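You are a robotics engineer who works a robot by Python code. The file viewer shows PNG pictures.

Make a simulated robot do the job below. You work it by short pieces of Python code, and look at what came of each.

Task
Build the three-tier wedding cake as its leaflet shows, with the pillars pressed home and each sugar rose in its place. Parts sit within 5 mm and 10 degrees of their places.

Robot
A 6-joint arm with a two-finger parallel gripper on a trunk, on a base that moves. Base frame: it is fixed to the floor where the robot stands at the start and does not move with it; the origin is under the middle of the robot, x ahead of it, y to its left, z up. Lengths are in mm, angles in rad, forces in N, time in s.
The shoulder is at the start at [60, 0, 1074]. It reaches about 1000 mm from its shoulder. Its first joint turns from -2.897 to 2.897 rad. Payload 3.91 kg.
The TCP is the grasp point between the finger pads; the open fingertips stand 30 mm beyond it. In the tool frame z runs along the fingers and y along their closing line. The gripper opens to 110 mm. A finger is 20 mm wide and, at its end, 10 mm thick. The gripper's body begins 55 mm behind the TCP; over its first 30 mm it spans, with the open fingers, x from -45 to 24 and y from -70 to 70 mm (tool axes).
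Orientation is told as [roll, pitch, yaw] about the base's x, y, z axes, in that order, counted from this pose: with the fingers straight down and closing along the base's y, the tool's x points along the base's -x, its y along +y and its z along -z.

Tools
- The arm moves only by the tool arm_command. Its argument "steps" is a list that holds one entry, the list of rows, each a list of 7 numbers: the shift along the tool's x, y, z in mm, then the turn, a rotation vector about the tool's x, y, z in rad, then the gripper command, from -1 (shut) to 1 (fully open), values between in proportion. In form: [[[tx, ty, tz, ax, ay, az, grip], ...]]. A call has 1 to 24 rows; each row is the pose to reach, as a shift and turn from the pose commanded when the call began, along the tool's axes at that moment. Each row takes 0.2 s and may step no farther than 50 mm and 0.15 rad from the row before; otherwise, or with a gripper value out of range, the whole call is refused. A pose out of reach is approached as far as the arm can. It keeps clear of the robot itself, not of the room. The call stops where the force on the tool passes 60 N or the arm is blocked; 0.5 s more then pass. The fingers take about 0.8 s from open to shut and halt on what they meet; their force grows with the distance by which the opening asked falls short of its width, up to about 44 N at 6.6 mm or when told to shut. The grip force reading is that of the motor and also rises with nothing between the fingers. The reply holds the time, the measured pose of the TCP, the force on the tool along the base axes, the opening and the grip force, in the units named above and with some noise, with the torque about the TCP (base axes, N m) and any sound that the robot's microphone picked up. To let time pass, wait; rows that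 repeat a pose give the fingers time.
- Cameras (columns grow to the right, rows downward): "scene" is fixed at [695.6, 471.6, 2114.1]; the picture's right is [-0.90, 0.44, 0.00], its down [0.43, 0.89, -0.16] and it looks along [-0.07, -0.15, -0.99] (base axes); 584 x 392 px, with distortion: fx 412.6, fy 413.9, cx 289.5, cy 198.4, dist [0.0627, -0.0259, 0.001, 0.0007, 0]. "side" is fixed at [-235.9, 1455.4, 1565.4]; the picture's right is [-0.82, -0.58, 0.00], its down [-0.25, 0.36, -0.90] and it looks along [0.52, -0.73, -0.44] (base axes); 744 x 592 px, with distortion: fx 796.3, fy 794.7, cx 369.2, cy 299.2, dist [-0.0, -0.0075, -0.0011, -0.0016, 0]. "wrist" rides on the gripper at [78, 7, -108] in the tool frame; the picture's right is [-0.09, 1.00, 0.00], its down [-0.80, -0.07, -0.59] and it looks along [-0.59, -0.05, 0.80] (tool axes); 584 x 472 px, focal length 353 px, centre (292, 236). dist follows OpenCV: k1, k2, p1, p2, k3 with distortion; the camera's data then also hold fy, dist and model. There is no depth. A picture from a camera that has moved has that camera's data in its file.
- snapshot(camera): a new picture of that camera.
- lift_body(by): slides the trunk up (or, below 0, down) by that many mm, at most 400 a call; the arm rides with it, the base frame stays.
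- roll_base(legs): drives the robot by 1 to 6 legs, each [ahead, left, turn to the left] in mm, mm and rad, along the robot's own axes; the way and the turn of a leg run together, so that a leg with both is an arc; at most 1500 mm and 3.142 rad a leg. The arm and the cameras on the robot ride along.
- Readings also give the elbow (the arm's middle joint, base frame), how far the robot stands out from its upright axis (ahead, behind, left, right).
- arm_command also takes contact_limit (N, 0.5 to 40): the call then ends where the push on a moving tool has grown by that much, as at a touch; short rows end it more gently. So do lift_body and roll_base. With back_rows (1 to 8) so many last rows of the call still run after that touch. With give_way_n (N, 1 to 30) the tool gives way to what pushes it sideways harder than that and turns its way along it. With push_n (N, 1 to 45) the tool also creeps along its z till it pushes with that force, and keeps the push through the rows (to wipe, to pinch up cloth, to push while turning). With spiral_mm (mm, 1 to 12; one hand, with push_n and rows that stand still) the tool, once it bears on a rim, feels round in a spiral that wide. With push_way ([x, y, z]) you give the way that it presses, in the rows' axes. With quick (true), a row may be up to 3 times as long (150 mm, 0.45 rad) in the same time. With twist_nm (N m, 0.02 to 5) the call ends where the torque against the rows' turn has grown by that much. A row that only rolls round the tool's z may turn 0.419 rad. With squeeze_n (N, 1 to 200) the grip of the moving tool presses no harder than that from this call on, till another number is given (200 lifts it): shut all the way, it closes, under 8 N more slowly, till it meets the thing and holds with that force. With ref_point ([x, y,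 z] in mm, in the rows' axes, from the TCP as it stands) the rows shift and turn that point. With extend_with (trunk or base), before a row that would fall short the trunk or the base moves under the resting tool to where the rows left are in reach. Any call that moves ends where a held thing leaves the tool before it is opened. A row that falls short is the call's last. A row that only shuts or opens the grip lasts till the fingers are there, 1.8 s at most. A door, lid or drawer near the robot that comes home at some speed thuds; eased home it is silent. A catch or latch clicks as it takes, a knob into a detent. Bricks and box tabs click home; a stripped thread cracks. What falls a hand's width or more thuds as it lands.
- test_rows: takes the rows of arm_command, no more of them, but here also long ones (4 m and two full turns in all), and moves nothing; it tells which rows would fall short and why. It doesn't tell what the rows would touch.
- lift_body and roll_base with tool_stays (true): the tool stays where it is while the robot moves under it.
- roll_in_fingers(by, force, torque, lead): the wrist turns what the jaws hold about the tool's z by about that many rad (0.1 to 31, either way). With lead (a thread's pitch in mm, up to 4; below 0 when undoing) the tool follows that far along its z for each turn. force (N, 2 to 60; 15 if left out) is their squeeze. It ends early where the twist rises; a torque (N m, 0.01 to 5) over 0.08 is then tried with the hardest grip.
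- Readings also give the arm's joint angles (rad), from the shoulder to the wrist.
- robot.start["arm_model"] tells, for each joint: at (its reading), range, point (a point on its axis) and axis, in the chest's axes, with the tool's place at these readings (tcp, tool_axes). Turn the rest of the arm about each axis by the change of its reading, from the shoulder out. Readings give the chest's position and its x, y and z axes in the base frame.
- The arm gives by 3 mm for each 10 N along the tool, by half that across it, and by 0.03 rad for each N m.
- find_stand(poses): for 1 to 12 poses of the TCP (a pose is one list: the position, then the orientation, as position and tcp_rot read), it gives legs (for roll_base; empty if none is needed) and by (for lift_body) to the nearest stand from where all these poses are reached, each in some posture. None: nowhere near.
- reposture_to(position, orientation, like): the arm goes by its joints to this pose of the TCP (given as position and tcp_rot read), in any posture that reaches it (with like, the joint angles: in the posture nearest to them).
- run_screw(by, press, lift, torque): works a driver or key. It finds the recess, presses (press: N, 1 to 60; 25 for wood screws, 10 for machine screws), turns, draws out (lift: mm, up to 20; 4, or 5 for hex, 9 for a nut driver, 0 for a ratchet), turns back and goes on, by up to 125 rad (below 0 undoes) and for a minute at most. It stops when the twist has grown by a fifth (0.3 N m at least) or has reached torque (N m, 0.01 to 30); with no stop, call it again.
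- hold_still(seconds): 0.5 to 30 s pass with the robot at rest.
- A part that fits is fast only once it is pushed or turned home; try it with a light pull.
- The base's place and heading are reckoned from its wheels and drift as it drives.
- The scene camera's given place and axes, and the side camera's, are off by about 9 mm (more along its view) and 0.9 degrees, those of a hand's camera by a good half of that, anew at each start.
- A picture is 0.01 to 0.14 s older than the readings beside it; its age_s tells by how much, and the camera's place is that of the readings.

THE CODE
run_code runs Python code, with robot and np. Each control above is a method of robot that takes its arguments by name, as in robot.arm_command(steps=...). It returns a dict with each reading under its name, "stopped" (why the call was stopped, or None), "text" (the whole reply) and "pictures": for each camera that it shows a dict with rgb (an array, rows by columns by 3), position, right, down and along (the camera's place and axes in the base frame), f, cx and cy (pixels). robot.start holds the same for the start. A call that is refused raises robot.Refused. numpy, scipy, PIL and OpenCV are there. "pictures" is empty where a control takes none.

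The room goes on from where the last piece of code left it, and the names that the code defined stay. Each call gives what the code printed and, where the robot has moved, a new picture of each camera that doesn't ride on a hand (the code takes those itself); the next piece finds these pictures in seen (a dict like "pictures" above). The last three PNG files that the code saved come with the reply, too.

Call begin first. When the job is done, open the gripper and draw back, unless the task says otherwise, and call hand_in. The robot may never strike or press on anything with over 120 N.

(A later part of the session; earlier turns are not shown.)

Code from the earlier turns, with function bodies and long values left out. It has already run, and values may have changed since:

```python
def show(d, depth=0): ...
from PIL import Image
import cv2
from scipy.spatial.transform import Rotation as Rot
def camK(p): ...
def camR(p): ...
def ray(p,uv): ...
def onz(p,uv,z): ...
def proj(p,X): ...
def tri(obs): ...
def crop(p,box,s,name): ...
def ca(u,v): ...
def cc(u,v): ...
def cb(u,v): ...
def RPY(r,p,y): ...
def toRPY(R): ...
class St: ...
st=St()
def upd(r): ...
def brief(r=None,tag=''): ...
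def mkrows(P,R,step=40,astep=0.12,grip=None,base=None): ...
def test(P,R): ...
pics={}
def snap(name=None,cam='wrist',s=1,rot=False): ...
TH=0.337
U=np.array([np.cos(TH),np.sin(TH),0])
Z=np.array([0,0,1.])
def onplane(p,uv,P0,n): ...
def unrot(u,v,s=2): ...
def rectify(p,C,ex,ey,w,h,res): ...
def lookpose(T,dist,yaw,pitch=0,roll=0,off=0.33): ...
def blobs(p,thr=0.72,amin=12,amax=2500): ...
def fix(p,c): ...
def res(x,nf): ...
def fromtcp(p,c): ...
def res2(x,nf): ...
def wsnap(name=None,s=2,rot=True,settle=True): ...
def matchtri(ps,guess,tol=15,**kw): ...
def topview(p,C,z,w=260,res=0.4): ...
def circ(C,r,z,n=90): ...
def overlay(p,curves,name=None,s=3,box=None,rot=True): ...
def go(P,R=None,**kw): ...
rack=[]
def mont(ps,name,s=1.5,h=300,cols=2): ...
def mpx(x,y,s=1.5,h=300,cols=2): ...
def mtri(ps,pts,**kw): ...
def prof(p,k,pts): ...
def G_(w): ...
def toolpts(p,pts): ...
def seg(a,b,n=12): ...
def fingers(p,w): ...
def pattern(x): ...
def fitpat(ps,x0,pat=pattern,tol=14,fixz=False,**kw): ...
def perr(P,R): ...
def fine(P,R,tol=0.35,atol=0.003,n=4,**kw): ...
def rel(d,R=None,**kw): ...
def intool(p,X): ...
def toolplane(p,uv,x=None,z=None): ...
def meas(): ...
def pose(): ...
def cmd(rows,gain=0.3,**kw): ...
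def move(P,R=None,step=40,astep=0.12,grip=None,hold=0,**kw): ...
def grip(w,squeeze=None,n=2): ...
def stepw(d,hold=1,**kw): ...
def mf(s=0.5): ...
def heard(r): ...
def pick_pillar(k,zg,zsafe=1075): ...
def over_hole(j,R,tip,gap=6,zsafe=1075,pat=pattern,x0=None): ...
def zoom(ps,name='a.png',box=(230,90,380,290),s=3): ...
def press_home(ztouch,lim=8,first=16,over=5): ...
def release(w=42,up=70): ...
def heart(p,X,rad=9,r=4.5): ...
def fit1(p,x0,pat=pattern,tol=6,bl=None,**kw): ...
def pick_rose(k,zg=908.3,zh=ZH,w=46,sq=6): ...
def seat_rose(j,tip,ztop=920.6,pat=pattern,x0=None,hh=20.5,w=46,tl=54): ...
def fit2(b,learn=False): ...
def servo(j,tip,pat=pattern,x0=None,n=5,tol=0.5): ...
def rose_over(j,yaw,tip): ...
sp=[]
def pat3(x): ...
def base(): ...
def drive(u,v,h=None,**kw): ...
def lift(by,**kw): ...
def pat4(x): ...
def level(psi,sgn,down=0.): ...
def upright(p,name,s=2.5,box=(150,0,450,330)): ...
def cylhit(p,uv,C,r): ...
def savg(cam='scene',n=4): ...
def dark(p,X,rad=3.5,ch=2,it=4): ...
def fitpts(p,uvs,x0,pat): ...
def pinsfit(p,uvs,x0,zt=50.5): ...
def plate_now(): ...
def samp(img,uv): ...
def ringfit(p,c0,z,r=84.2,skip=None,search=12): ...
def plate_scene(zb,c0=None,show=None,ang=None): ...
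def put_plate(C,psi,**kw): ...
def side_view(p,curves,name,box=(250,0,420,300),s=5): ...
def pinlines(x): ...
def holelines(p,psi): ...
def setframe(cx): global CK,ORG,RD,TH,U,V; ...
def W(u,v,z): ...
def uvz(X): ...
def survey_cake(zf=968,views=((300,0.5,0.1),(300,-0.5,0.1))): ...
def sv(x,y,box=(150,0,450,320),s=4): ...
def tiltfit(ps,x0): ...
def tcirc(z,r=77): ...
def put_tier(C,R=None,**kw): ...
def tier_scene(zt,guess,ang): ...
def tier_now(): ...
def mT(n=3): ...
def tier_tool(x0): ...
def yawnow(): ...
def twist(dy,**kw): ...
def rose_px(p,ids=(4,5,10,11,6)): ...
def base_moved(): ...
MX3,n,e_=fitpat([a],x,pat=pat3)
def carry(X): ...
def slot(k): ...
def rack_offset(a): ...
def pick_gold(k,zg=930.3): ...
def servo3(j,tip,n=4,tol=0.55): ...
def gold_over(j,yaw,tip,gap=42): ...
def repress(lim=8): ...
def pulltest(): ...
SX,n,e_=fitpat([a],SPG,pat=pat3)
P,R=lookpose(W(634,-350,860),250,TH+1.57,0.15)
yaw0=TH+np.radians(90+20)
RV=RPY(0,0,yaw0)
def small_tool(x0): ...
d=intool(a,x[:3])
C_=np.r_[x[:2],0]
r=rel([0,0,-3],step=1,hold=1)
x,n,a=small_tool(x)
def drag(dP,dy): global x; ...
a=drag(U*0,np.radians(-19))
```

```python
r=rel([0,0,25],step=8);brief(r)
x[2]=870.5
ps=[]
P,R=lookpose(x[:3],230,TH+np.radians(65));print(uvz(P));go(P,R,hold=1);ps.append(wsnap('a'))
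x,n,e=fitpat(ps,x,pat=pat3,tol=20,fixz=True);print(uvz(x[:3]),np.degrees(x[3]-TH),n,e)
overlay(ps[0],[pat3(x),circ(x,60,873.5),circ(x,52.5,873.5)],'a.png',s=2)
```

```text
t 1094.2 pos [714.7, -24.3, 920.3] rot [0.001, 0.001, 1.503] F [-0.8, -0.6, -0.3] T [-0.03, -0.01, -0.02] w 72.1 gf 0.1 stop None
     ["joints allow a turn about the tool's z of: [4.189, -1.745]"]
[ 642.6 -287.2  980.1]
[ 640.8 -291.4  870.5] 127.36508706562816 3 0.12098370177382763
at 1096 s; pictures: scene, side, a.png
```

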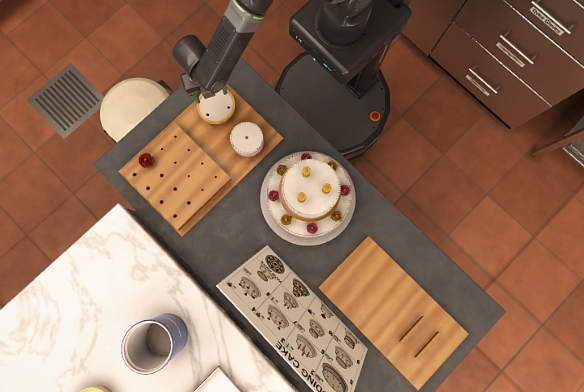

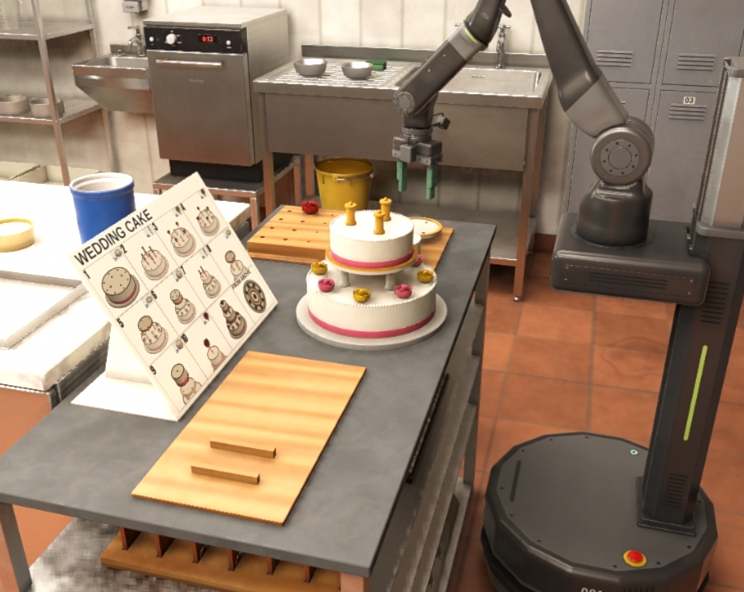

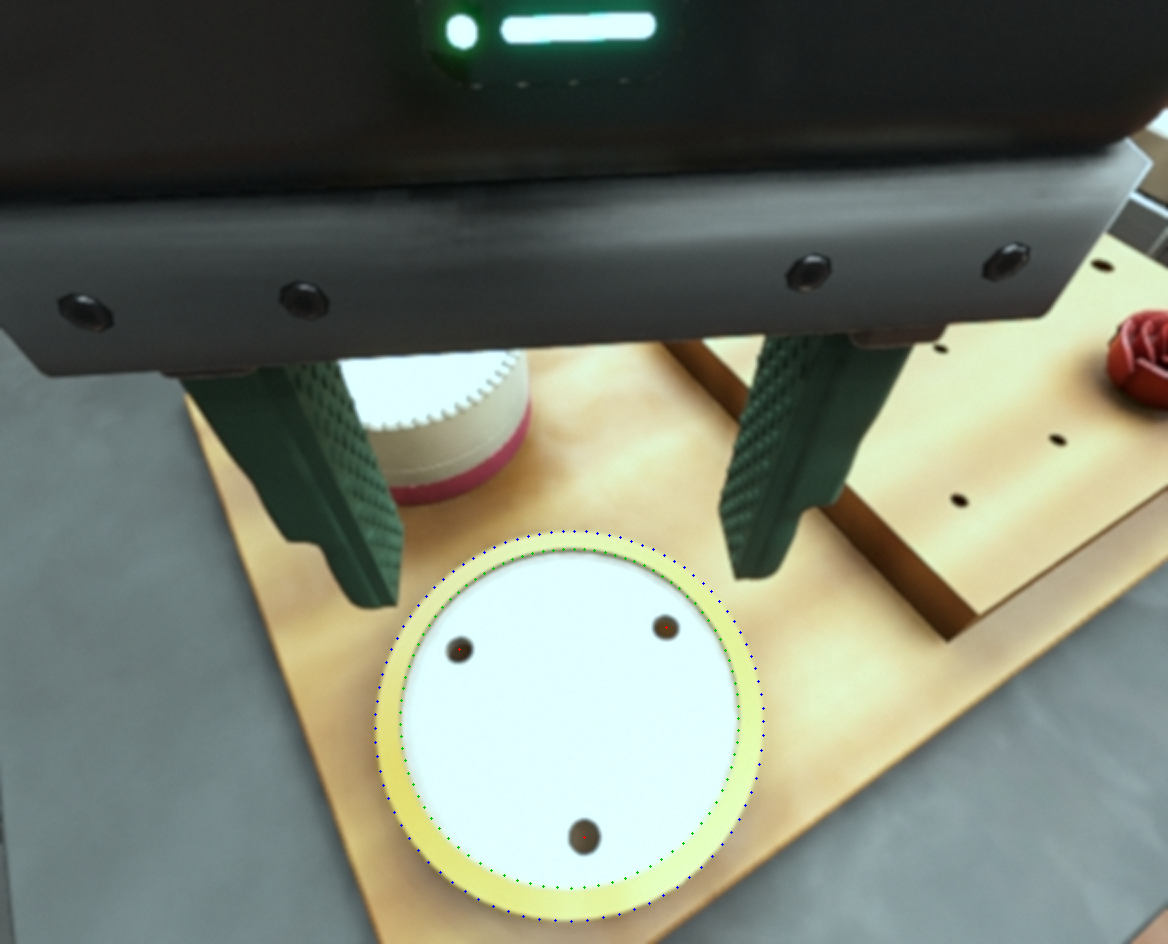

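```python
Rp=RPY(0,0,x[3]-2*np.pi/3)
print(np.degrees(x[3]-2*np.pi/3-TH))
go(np.r_[x[:2],975],Rp,hold=1);a=wsnap()
x,n,e=fitpat([a],x,pat=pat3,tol=10,fixz=True);print(uvz(x[:3]),np.degrees(x[3]-TH),n,e)
go(np.r_[x[:2],910],Rp,step=20,hold=1);b=wsnap()
x2,n,e=fitpat([b],x,pat=pat3,tol=10,fixz=True);print(uvz(x2[:3]),np.degrees(x2[3]-TH),n,e,intool(b,x2[:3]))
x3,n,e=fitpat([b],x,pat=pat3,tol=10);print(uvz(x3[:3]),np.degrees(x3[3]-TH),n,e,intool(b,x3[:3]))
overlay(b,[pat3(x2),circ(x2,60,873.5),circ(x2,52.5,873.5),fingers(b,72)],'a.png',s=2)
```

```text
7.365087065628163
[ 639.4 -290.9  870.5] 127.24385279114352 3 0.1283634586254727
[ 639.2 -292.4  870.5] 127.44892443767084 3 0.6589410646161272 [ 0.42992902 -1.43825714 39.22824263]
[ 640.1 -292.3  868.6] 127.43385836451488 3 0.17225954971897886 [-0.41855766 -1.41714935 41.10064219]
at 1100 s; pictures: scene, side, a.png
```

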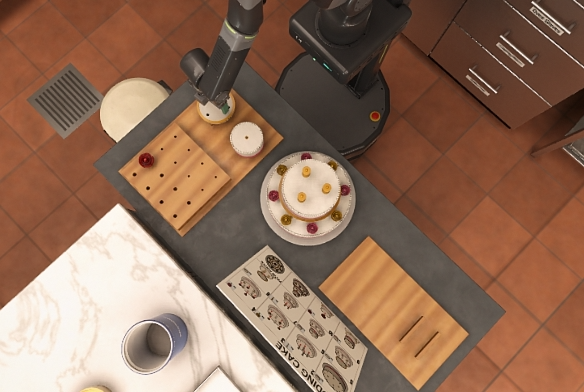

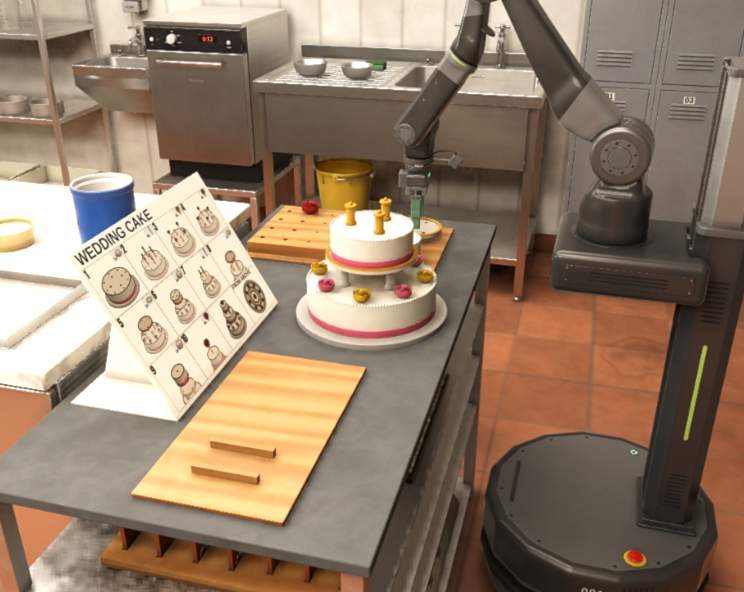

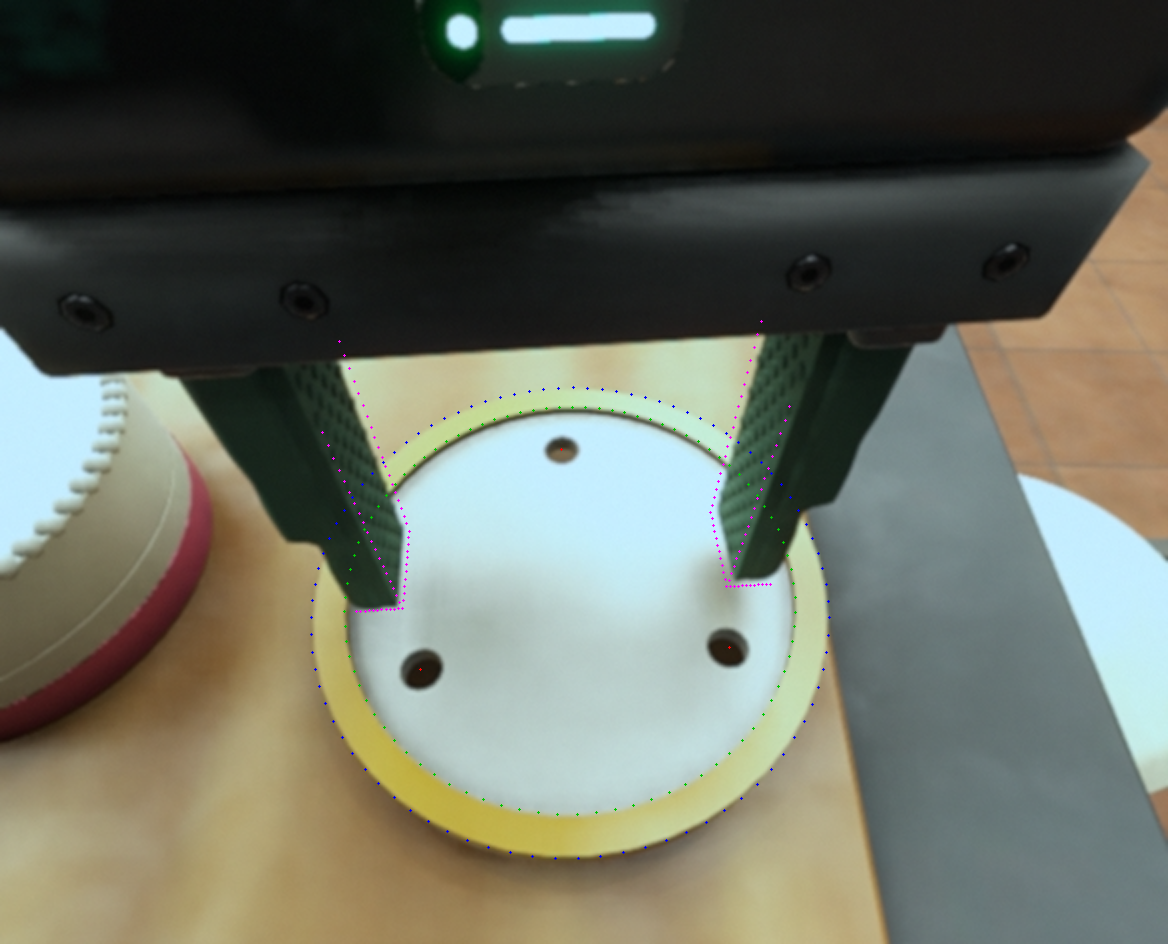

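```python
P,R=pose();P=P+R@np.array([-0.3,-1.0,0])
r=move(np.r_[P[:2],901],Rp,step=5,hold=1);f0=mf();print(f0)
r=move(np.r_[P[:2],895.5],Rp,step=0.6,contact_limit=1.5);brief(r);print(mf(),uvz(pose()[0]))
a=wsnap()
for w in (78,82,86):
    r=grip(w,n=3);print(w,r['gripper_width'],r['grip_force'],mf(),st.r['gripper_width'],st.r['grip_force'])
b=wsnap()
x3,n,e=fitpat([b],x3,pat=pat3,tol=10);print(uvz(x3[:3]),np.degrees(x3[3]-TH),n,e,intool(b,x3[:3]))
overlay(b,[pat3(x3)],'a.png',s=2)
```

```text
[-0.43 -0.12 -0.15]
 t 1103.6 pos [709.3, -35.6, 898.4] rot [-0.003, -0.005, 0.498] F [-0.8, 0.9, 0.3] T [0.02, 0.05, 0.04] w 72.0 gf 0.1 stop stopped in row 10: the force on the tool changed by as much as was asked; the commanded pose now lies on the row's line, as far along as the tool got
     ["joints allow a turn about the tool's z of: [3.142, -2.793]", "stopped in row 10: the force on the tool changed by as much as was asked; the commanded pose now lies on the row's line, as far along as the tool got"]
[-0.35 -0.6   0.61] [ 638.2 -292.2  898.4]
78 78.0 0.0 [-0.29  0.25  0.08] 78.0 0.0
82 81.8 0.1 [ 0.31 -0.14  1.17] 81.8 0.0
86 84.9 0.2 [ 0.14  0.22 -0.45] 84.9 0.1
[ 638.5 -292.6  870.6] 127.40187332064008 3 0.20642650175164654 [-0.07245051 -0.36412592 27.81046929]
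at 1110 s; pictures: scene, side, a.png
```

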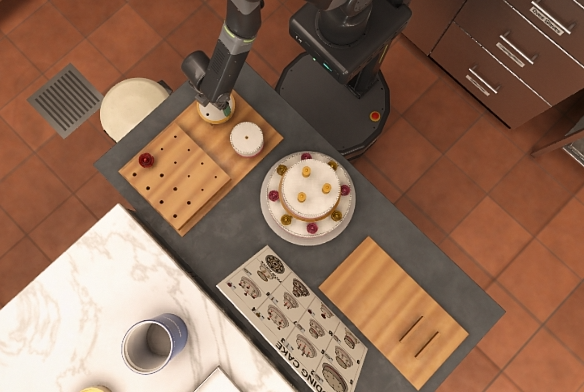

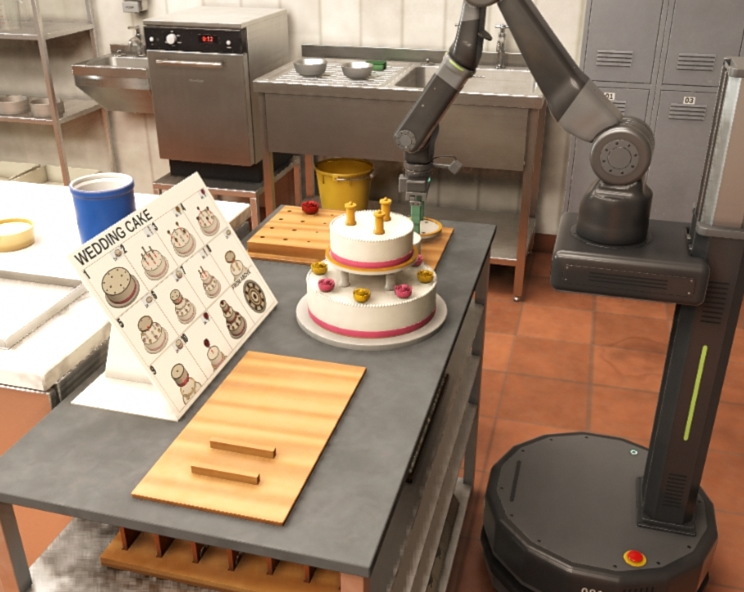

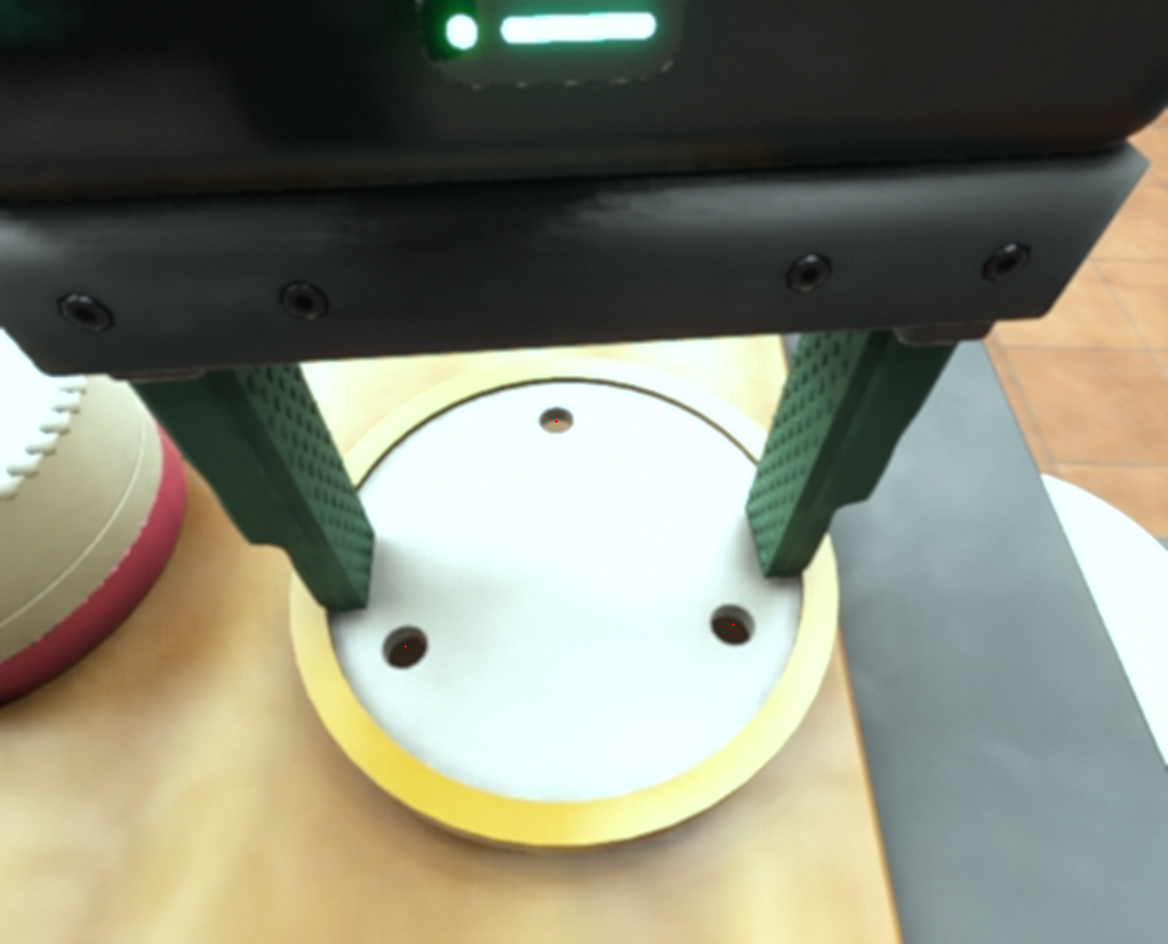

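```python
r=grip(90,n=3);print(r['gripper_width'],r['grip_force'],mf(),st.r['gripper_width'],st.r['grip_force'],heard(r))
b=wsnap();x3,n,e=fitpat([b],x3,pat=pat3,tol=10);print(uvz(x3[:3]),np.degrees(x3[3]-TH),n,e,intool(b,x3[:3]))
r=rel([0,0,4],step=1,hold=1);brief(r);print(mf(2))
c=wsnap();x4,n,e=fitpat([c],x3,pat=pat3,tol=10);print(uvz(x4[:3]),np.degrees(x4[3]-TH),n,e,intool(c,x4[:3]))
print(np.round(blobs(b),1),np.round(blobs(c),1))
overlay(c,[pat3(x4)],'a.png',s=2)
```

```text
86.3 0.1 [0.28 0.41 2.  ] 86.3 0.0 []
[ 638.5 -292.7  870.6] 127.35340063809741 3 0.19317837117740222 [-0.07148089 -0.43564629 27.81443369]
 t 1113.4 pos [710.9, -34.7, 901.7] rot [-0.001, 0.004, 0.498] F [0.3, 0.6, -0.8] T [0.02, -0.01, 0.0] w 86.3 gf 0.1 stop None
     ["joints allow a turn about the tool's z of: [3.142, -2.793]"]
[-0.05  0.05 -0.52]
[ 639.  -292.6  874.3] 127.33428677280519 3 0.15918082589821264 [-0.1134869  -0.44755786 27.84639268]
[[380.6 148.3 425.8]
 [217.  159.1 399. ]
 [305.1 261.3 197.3]] [[380.6 148.3 424.6]
 [217.  159.1 398.4]
 [305.1 261.4 187.2]]
at 1116 s; pictures: scene, side, a.png
```

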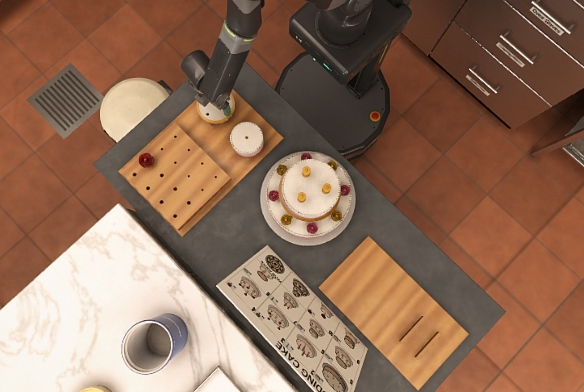

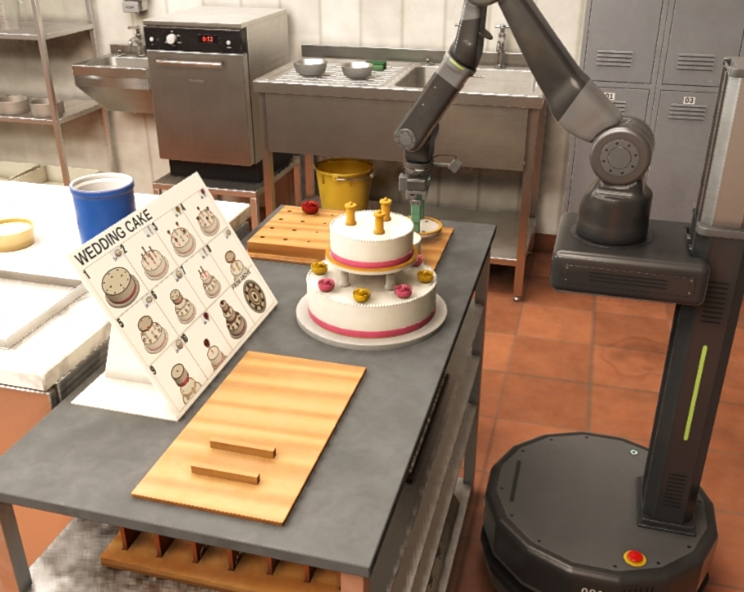

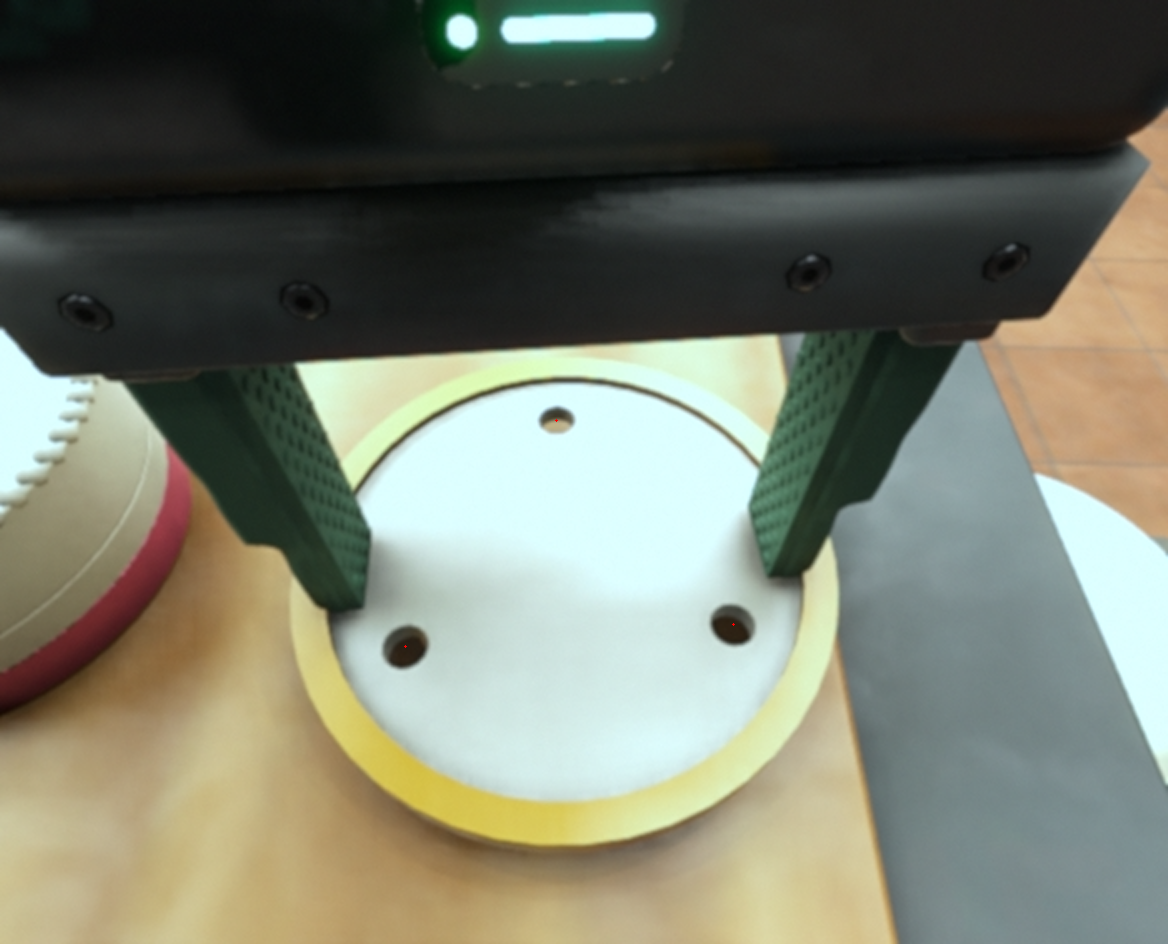

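```python
g=st.grip
rows=[[0,0,-8,0,0,0,g],[6,0,-3,0,0,0,g],[0,6,-10,0,0,0,g],[0,0,0,0,0,0,g],[0,0,-12,0,0,0.05,g],[0,0,0,0,0,0,g],[0,0,0,0,0,0,g]]
r=cmd(rows);brief(r)
c=wsnap();print(np.round(blobs(c),1))
print(mf(25),st.r['gripper_width'])
c=wsnap();print(np.round(blobs(c),1))
x4,n,e=fitpat([c],x4,pat=pat3,tol=10);print(uvz(x4[:3]),np.degrees(x4[3]-TH),n,e,intool(c,x4[:3]))
for z in (1100,1200): print(test(np.r_[MX3[:2],z],RPY(0,0,MX3[3])))
print(uvz(MX3[:3]),np.degrees(MX3[3]-TH),uvz(base()[0]),np.degrees(base()[1]-TH),st.r['elbow'],st.r['chest position'])
```

```text
t 1117.5 pos [709.9, -35.8, 901.4] rot [0.0, 0.004, 0.491] F [-0.8, -0.5, -0.5] T [-0.02, 0.05, 0.0] w 86.4 gf 0.2 stop None
     ["joints allow a turn about the tool's z of: [3.142, -2.793]"]
[[380.6 148.3 423.4]
 [217.  159.1 400.4]
 [305.1 261.4 210.1]]
[ 0.03  0.   -0.68] 86.4
[[380.5 148.5 421.7]
 [304.8 261.4 189.2]]
[ 639.  -292.8  874.7] 127.38783993800124 2 7.29724276237958e-13 [-0.03351509 -0.59620459 27.53265198]
every row is in reach
every row is in reach
[ 635.1  118.5 1027.9] 5.366232869136036 [ 137.4 -185.3    0. ] -0.2052055859881134 [541.7, -13.3, 1437.5] [204.0, -116.6, 1119.9]
at 1144 s; pictures: scene, side
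```

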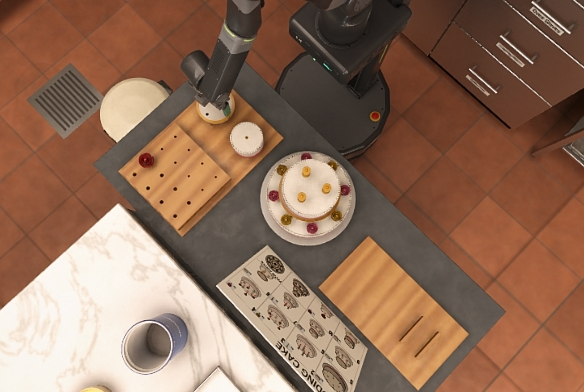

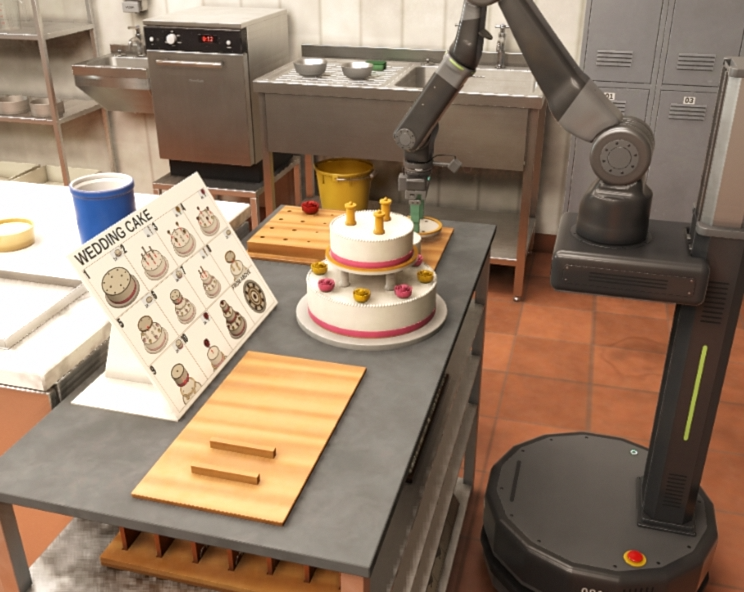

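```python
r=rel([0,0,50],step=12);print(heard(r),r['stopped'])
c=wsnap();print(np.round(blobs(c),1))
Rp=RPY(0,0,MX3[3])
r=go(W(636,-200,1010),Rp,step=22);print(r['stopped'])
r=go(W(636,-130,1125),Rp,step=22);print(r['stopped'])
r=go(W(660,10,1125),Rp,step=22,hold=1);brief(r)
c=wsnap();print(np.round(blobs(c),1))
PIN=np.r_[MX3[:2],1071,MX3[3]]
overlay(c,[pat3(PIN)]+[circ(q,11,1065.5,30) for q in pat3(PIN)],'a.png',s=2)
```

```text
[] None
[[304.7 261.8 173.7]]
None
None
 t 1151.9 pos [623.1, 254.0, 1126.1] rot [0.0, -0.004, 0.464] F [0.0, 0.8, -0.8] T [0.0, -0.01, 0.02] w 86.4 gf 0.0 stop None
     ["joints allow a turn about the tool's z of: [2.443, -3.316]"]
[[283.9   6.7  19. ]
 [280.   31.8  15.7]
 [126.1  65.  120.1]
 [216.7 159.7 372. ]
 [304.8 261.4 206.7]]
at 1152 s; pictures: scene, side, a.png
```

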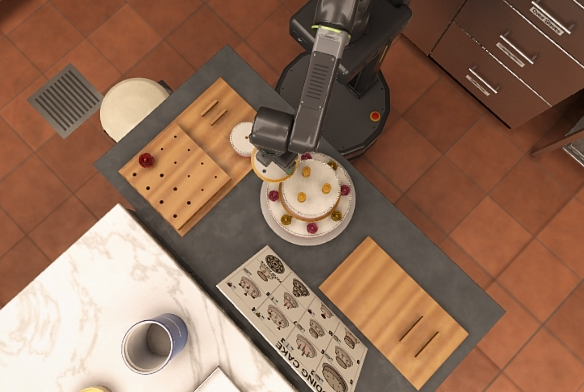

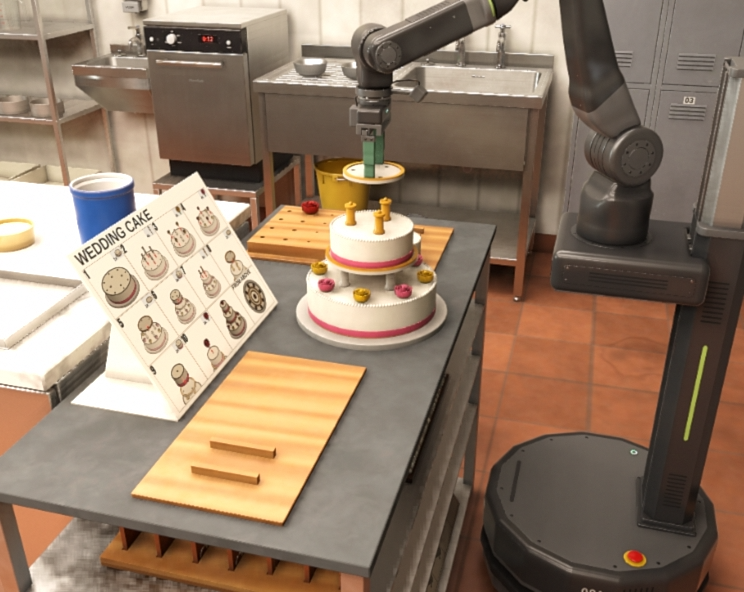

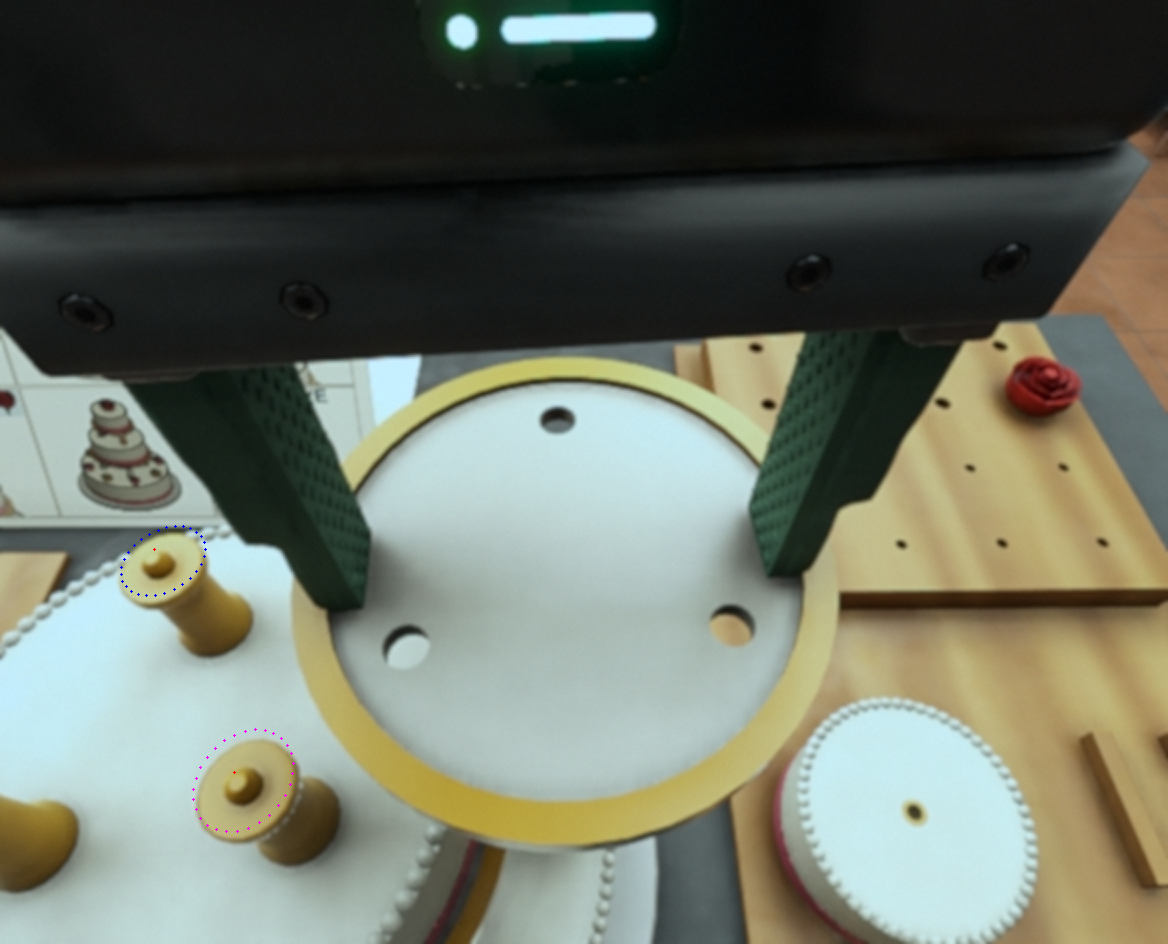

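```python
c1=c
r=go(W(630,12,1125),Rp,step=20,hold=1);c2=wsnap()
r=go(W(640,222,1125),Rp,step=22,hold=1);c3=wsnap();print(r['stopped'],np.round(blobs(c3),1))
def pz(p,X,name=None,h=32,s=6):
    uv=proj(p,X)[0];u0,v0=int(uv[0])-h,int(uv[1])-h
    im=overlay(p,[circ(X,11,X[2],40),X[None]],s=s,rot=False)
    im=np.pad(im,((h*2*s,h*2*s),(h*2*s,h*2*s),(0,0)))
    return im[(v0+2*h)*s:(v0+4*h)*s,(u0+2*h)*s:(u0+4*h)*s],(u0,v0)
FL=np.r_[MX3[:2],1065.5,MX3[3]]
obs=[(c1,0),(c1,2),(c2,0),(c2,2),(c3,0),(c3,1)]
T_=[pz(p,pat3(FL)[j]) for p,j in obs]
Image.fromarray(np.vstack([np.hstack([t[0] for t in T_[:3]]),np.hstack([t[0] for t in T_[3:]])])).save('a.png')
```

```text
None []
at 1157 s; pictures: scene, side, a.png
```

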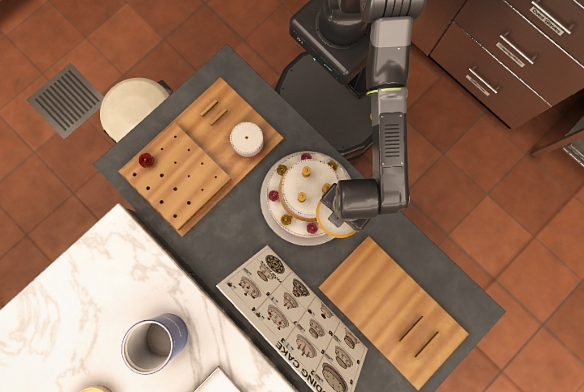

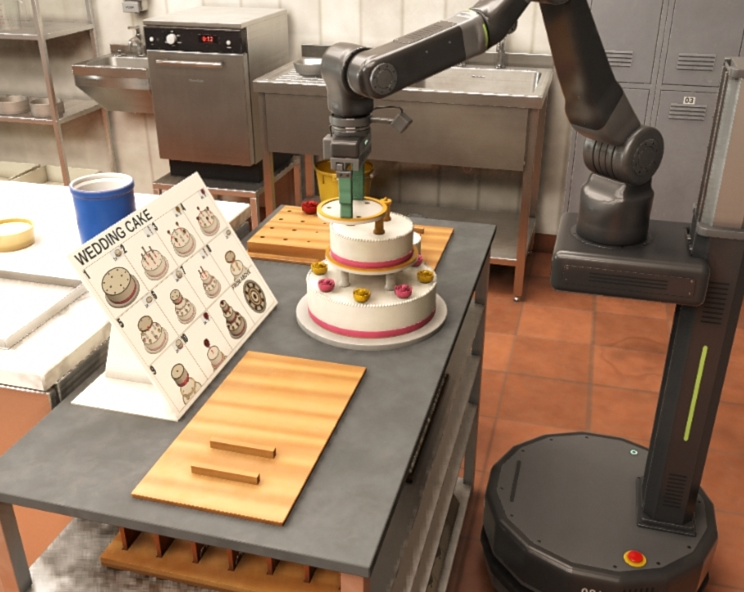

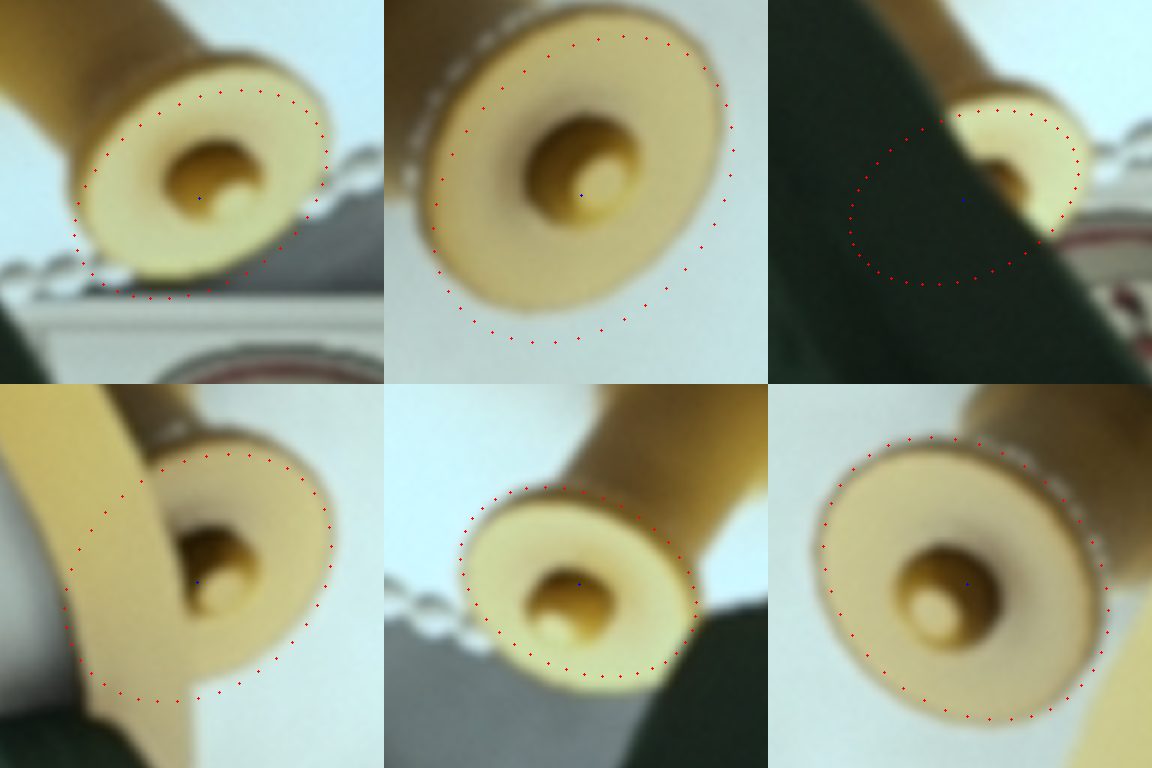

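```python
HT=np.array([-0.1,-0.45,27.8])
C=np.r_[MX3[:2],0]-0.7*U
P=C-Rp@np.r_[HT[:2],0]
r=go(P+Z*1125,Rp,step=20);r=go(P+Z*1109,Rp,step=5,hold=2);brief(r)
c=wsnap()
hole=toolpts(c,[[HT[0]-40*np.cos(a),HT[1]+40*np.sin(a),HT[2]] for a in np.radians([0,120,240])])
def hv(c,name='a.png',h=24,s=8):
    hole=toolpts(c,[[HT[0]-40*np.cos(a),HT[1]+40*np.sin(a),HT[2]] for a in np.radians([0,120,240])])
    ims=[];raw=[]
    for X in hole:
        uv=proj(c,X)[0];u0,v0=int(uv[0])-h,int(uv[1])-h
        im=overlay(c,[circ(X,4.6,X[2],30),circ(X,2.0,1070.5,16),circ(X,4,1065.5,24)],s=s,rot=False)
        ims.append(im[v0*s:(v0+2*h)*s,u0*s:(u0+2*h)*s][::-1,::-1])
        raw.append(cv2.resize(c['rgb'][v0:v0+2*h,u0:u0+2*h],None,fx=s,fy=s,interpolation=cv2.INTER_CUBIC)[::-1,::-1])
    o=[1,0,2]
    Image.fromarray(np.vstack([np.hstack([ims[i] for i in o]),np.hstack([raw[i] for i in o])])).save(name)
hv(c);overlay(c,[hole],'b.png',s=2)
crop(snap(cam='side'),(310,160,430,260),8,'c.png')
```

```text
t 1160.0 pos [556.8, 346.7, 1109.7] rot [-0.003, 0.004, 0.464] F [-0.6, 0.3, -0.3] T [0.04, 0.01, 0.01] w 86.4 gf 0.1 stop None
     ['mean force: [0.09, -0.34, -0.75]', "joints allow a turn about the tool's z of: [2.269, -3.665]"]
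at 1161 s; pictures: scene, side, a.png, b.png, c.png
```

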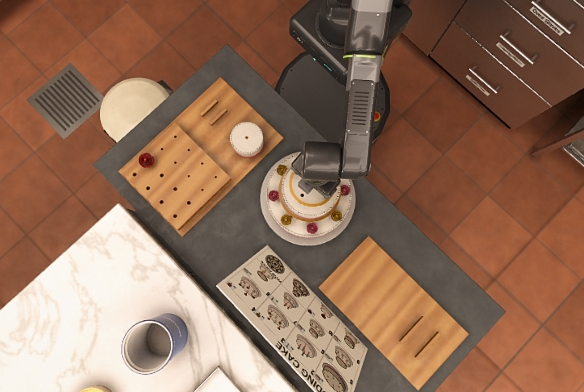

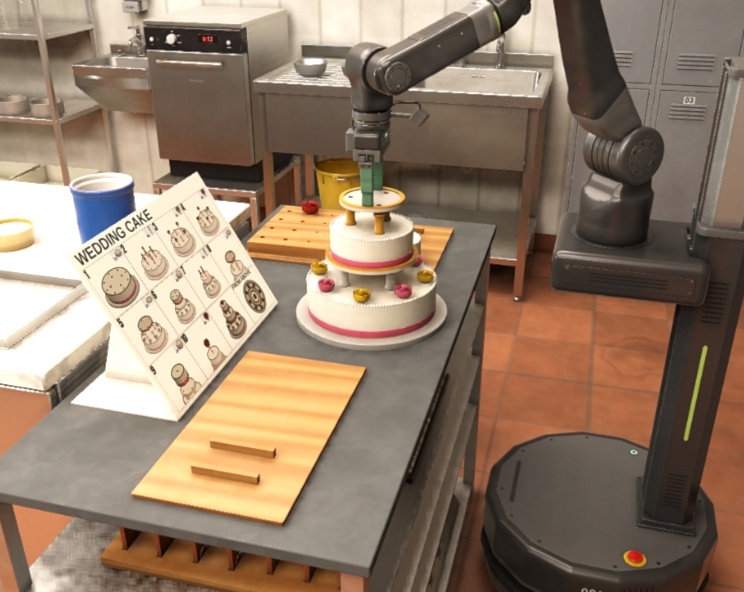

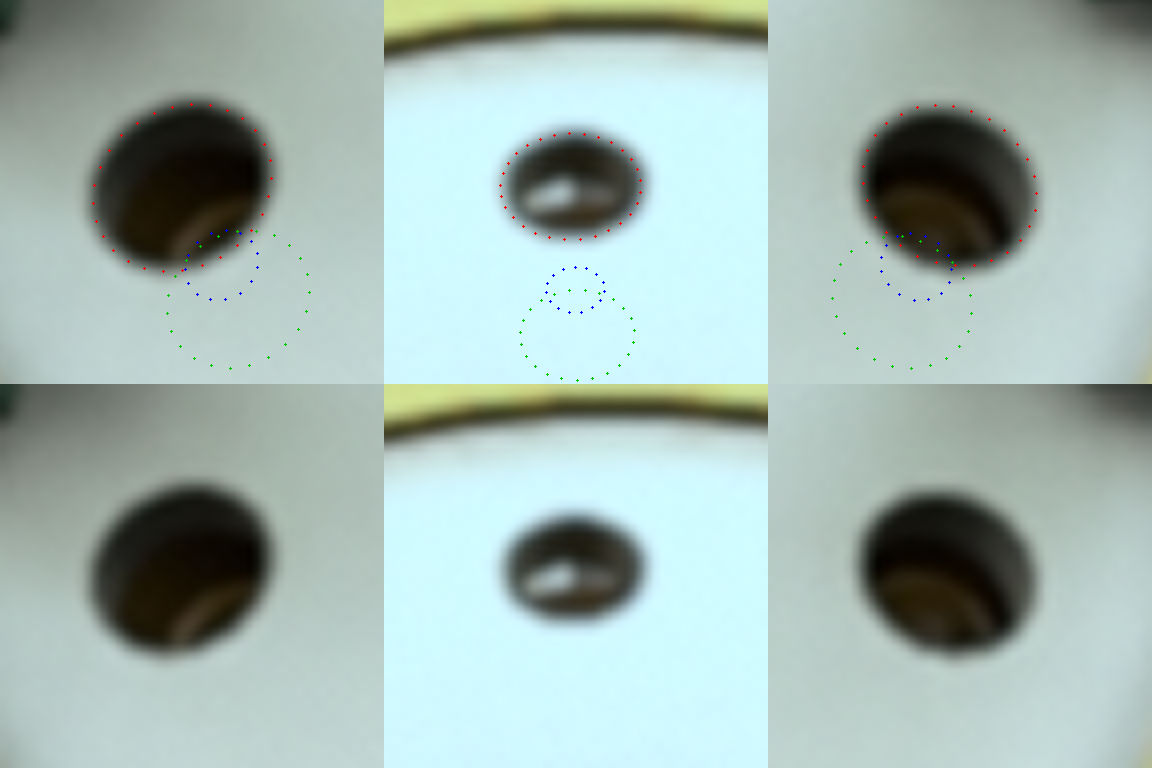

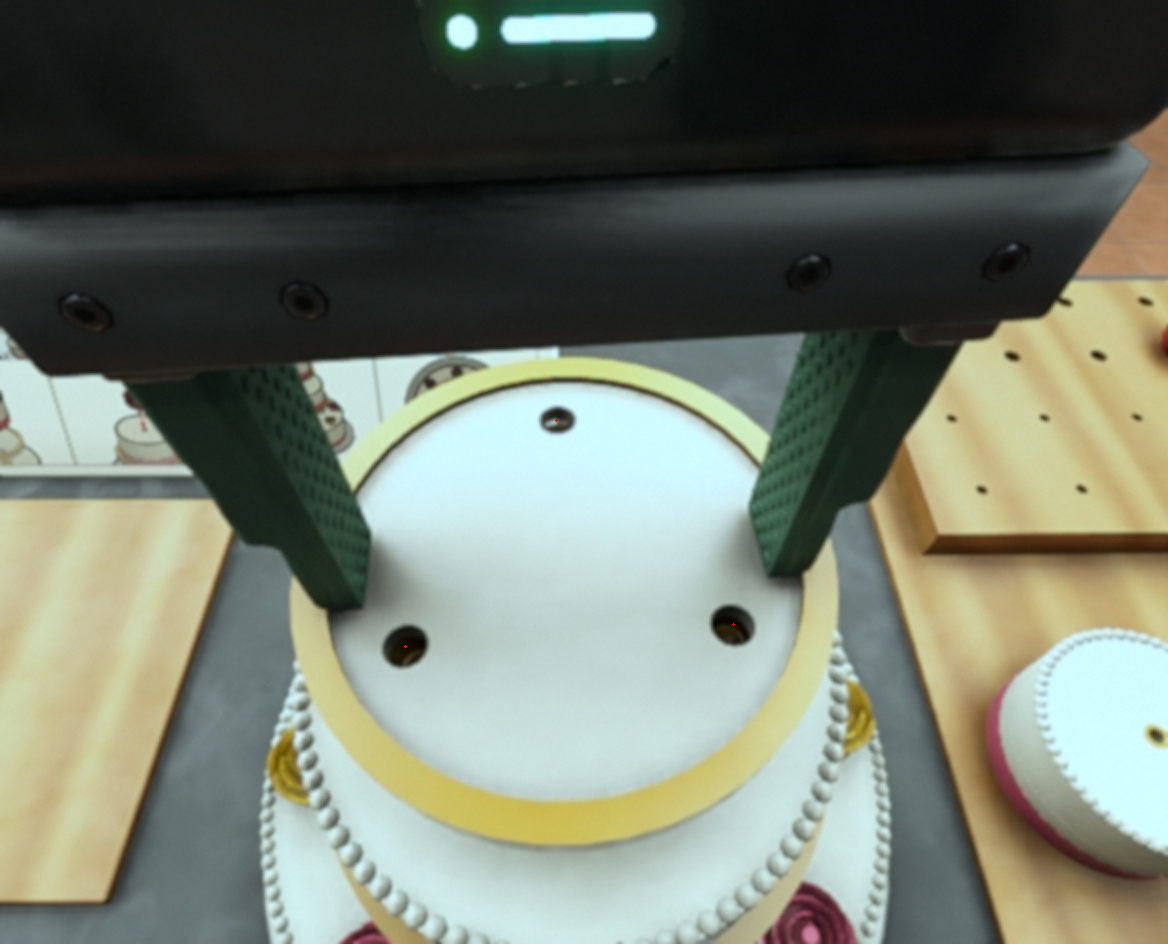

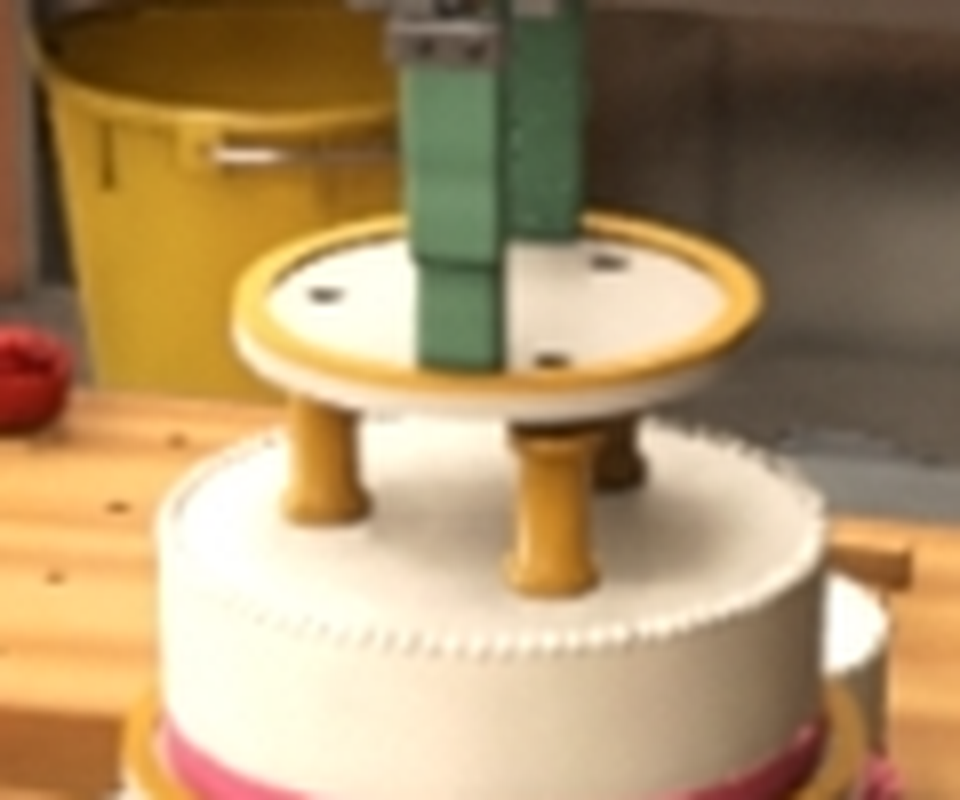

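```python
r=rel([0,0,-4],step=1,contact_limit=2);brief(r)
c=wsnap()
def hv(c,name='a.png',h=24,s=8):
    hole=toolpts(c,[[HT[0]-40*np.cos(a),HT[1]+40*np.sin(a),HT[2]] for a in np.radians([0,120,240])])
    ims=[];raw=[];c=dict(c);c['rgb']=(255*np.clip(savg('wrist')['rgb']/130,0,1)**0.7).astype(np.uint8)
    for X in hole:
        uv=proj(c,X)[0];u0,v0=int(uv[0])-h,int(uv[1])-h
        im=overlay(c,[circ(X,4.6,X[2],30),circ(X,2.0,1070.5,16),circ(X,4,1065.5,24)],s=s,rot=False)
        ims.append(im[v0*s:(v0+2*h)*s,u0*s:(u0+2*h)*s][::-1,::-1])
        raw.append(cv2.resize(c['rgb'][v0:v0+2*h,u0:u0+2*h],None,fx=s,fy=s,interpolation=cv2.INTER_CUBIC)[::-1,::-1])
    o=[1,0,2]
    Image.fromarray(np.vstack([np.hstack([ims[i] for i in o]),np.hstack([raw[i] for i in o])])).save(name)
hv(c);print(pose()[0])
```

```text
t 1161.6 pos [556.2, 346.2, 1104.9] rot [-0.003, 0.004, 0.464] F [-0.1, 0.4, -0.3] T [0.04, 0.0, 0.0] w 86.4 gf 0.0 stop None
     ["joints allow a turn about the tool's z of: [2.269, -3.665]"]
[ 556.9327705   346.47908568 1105.117     ]
at 1162 s; pictures: scene, side, a.png
```

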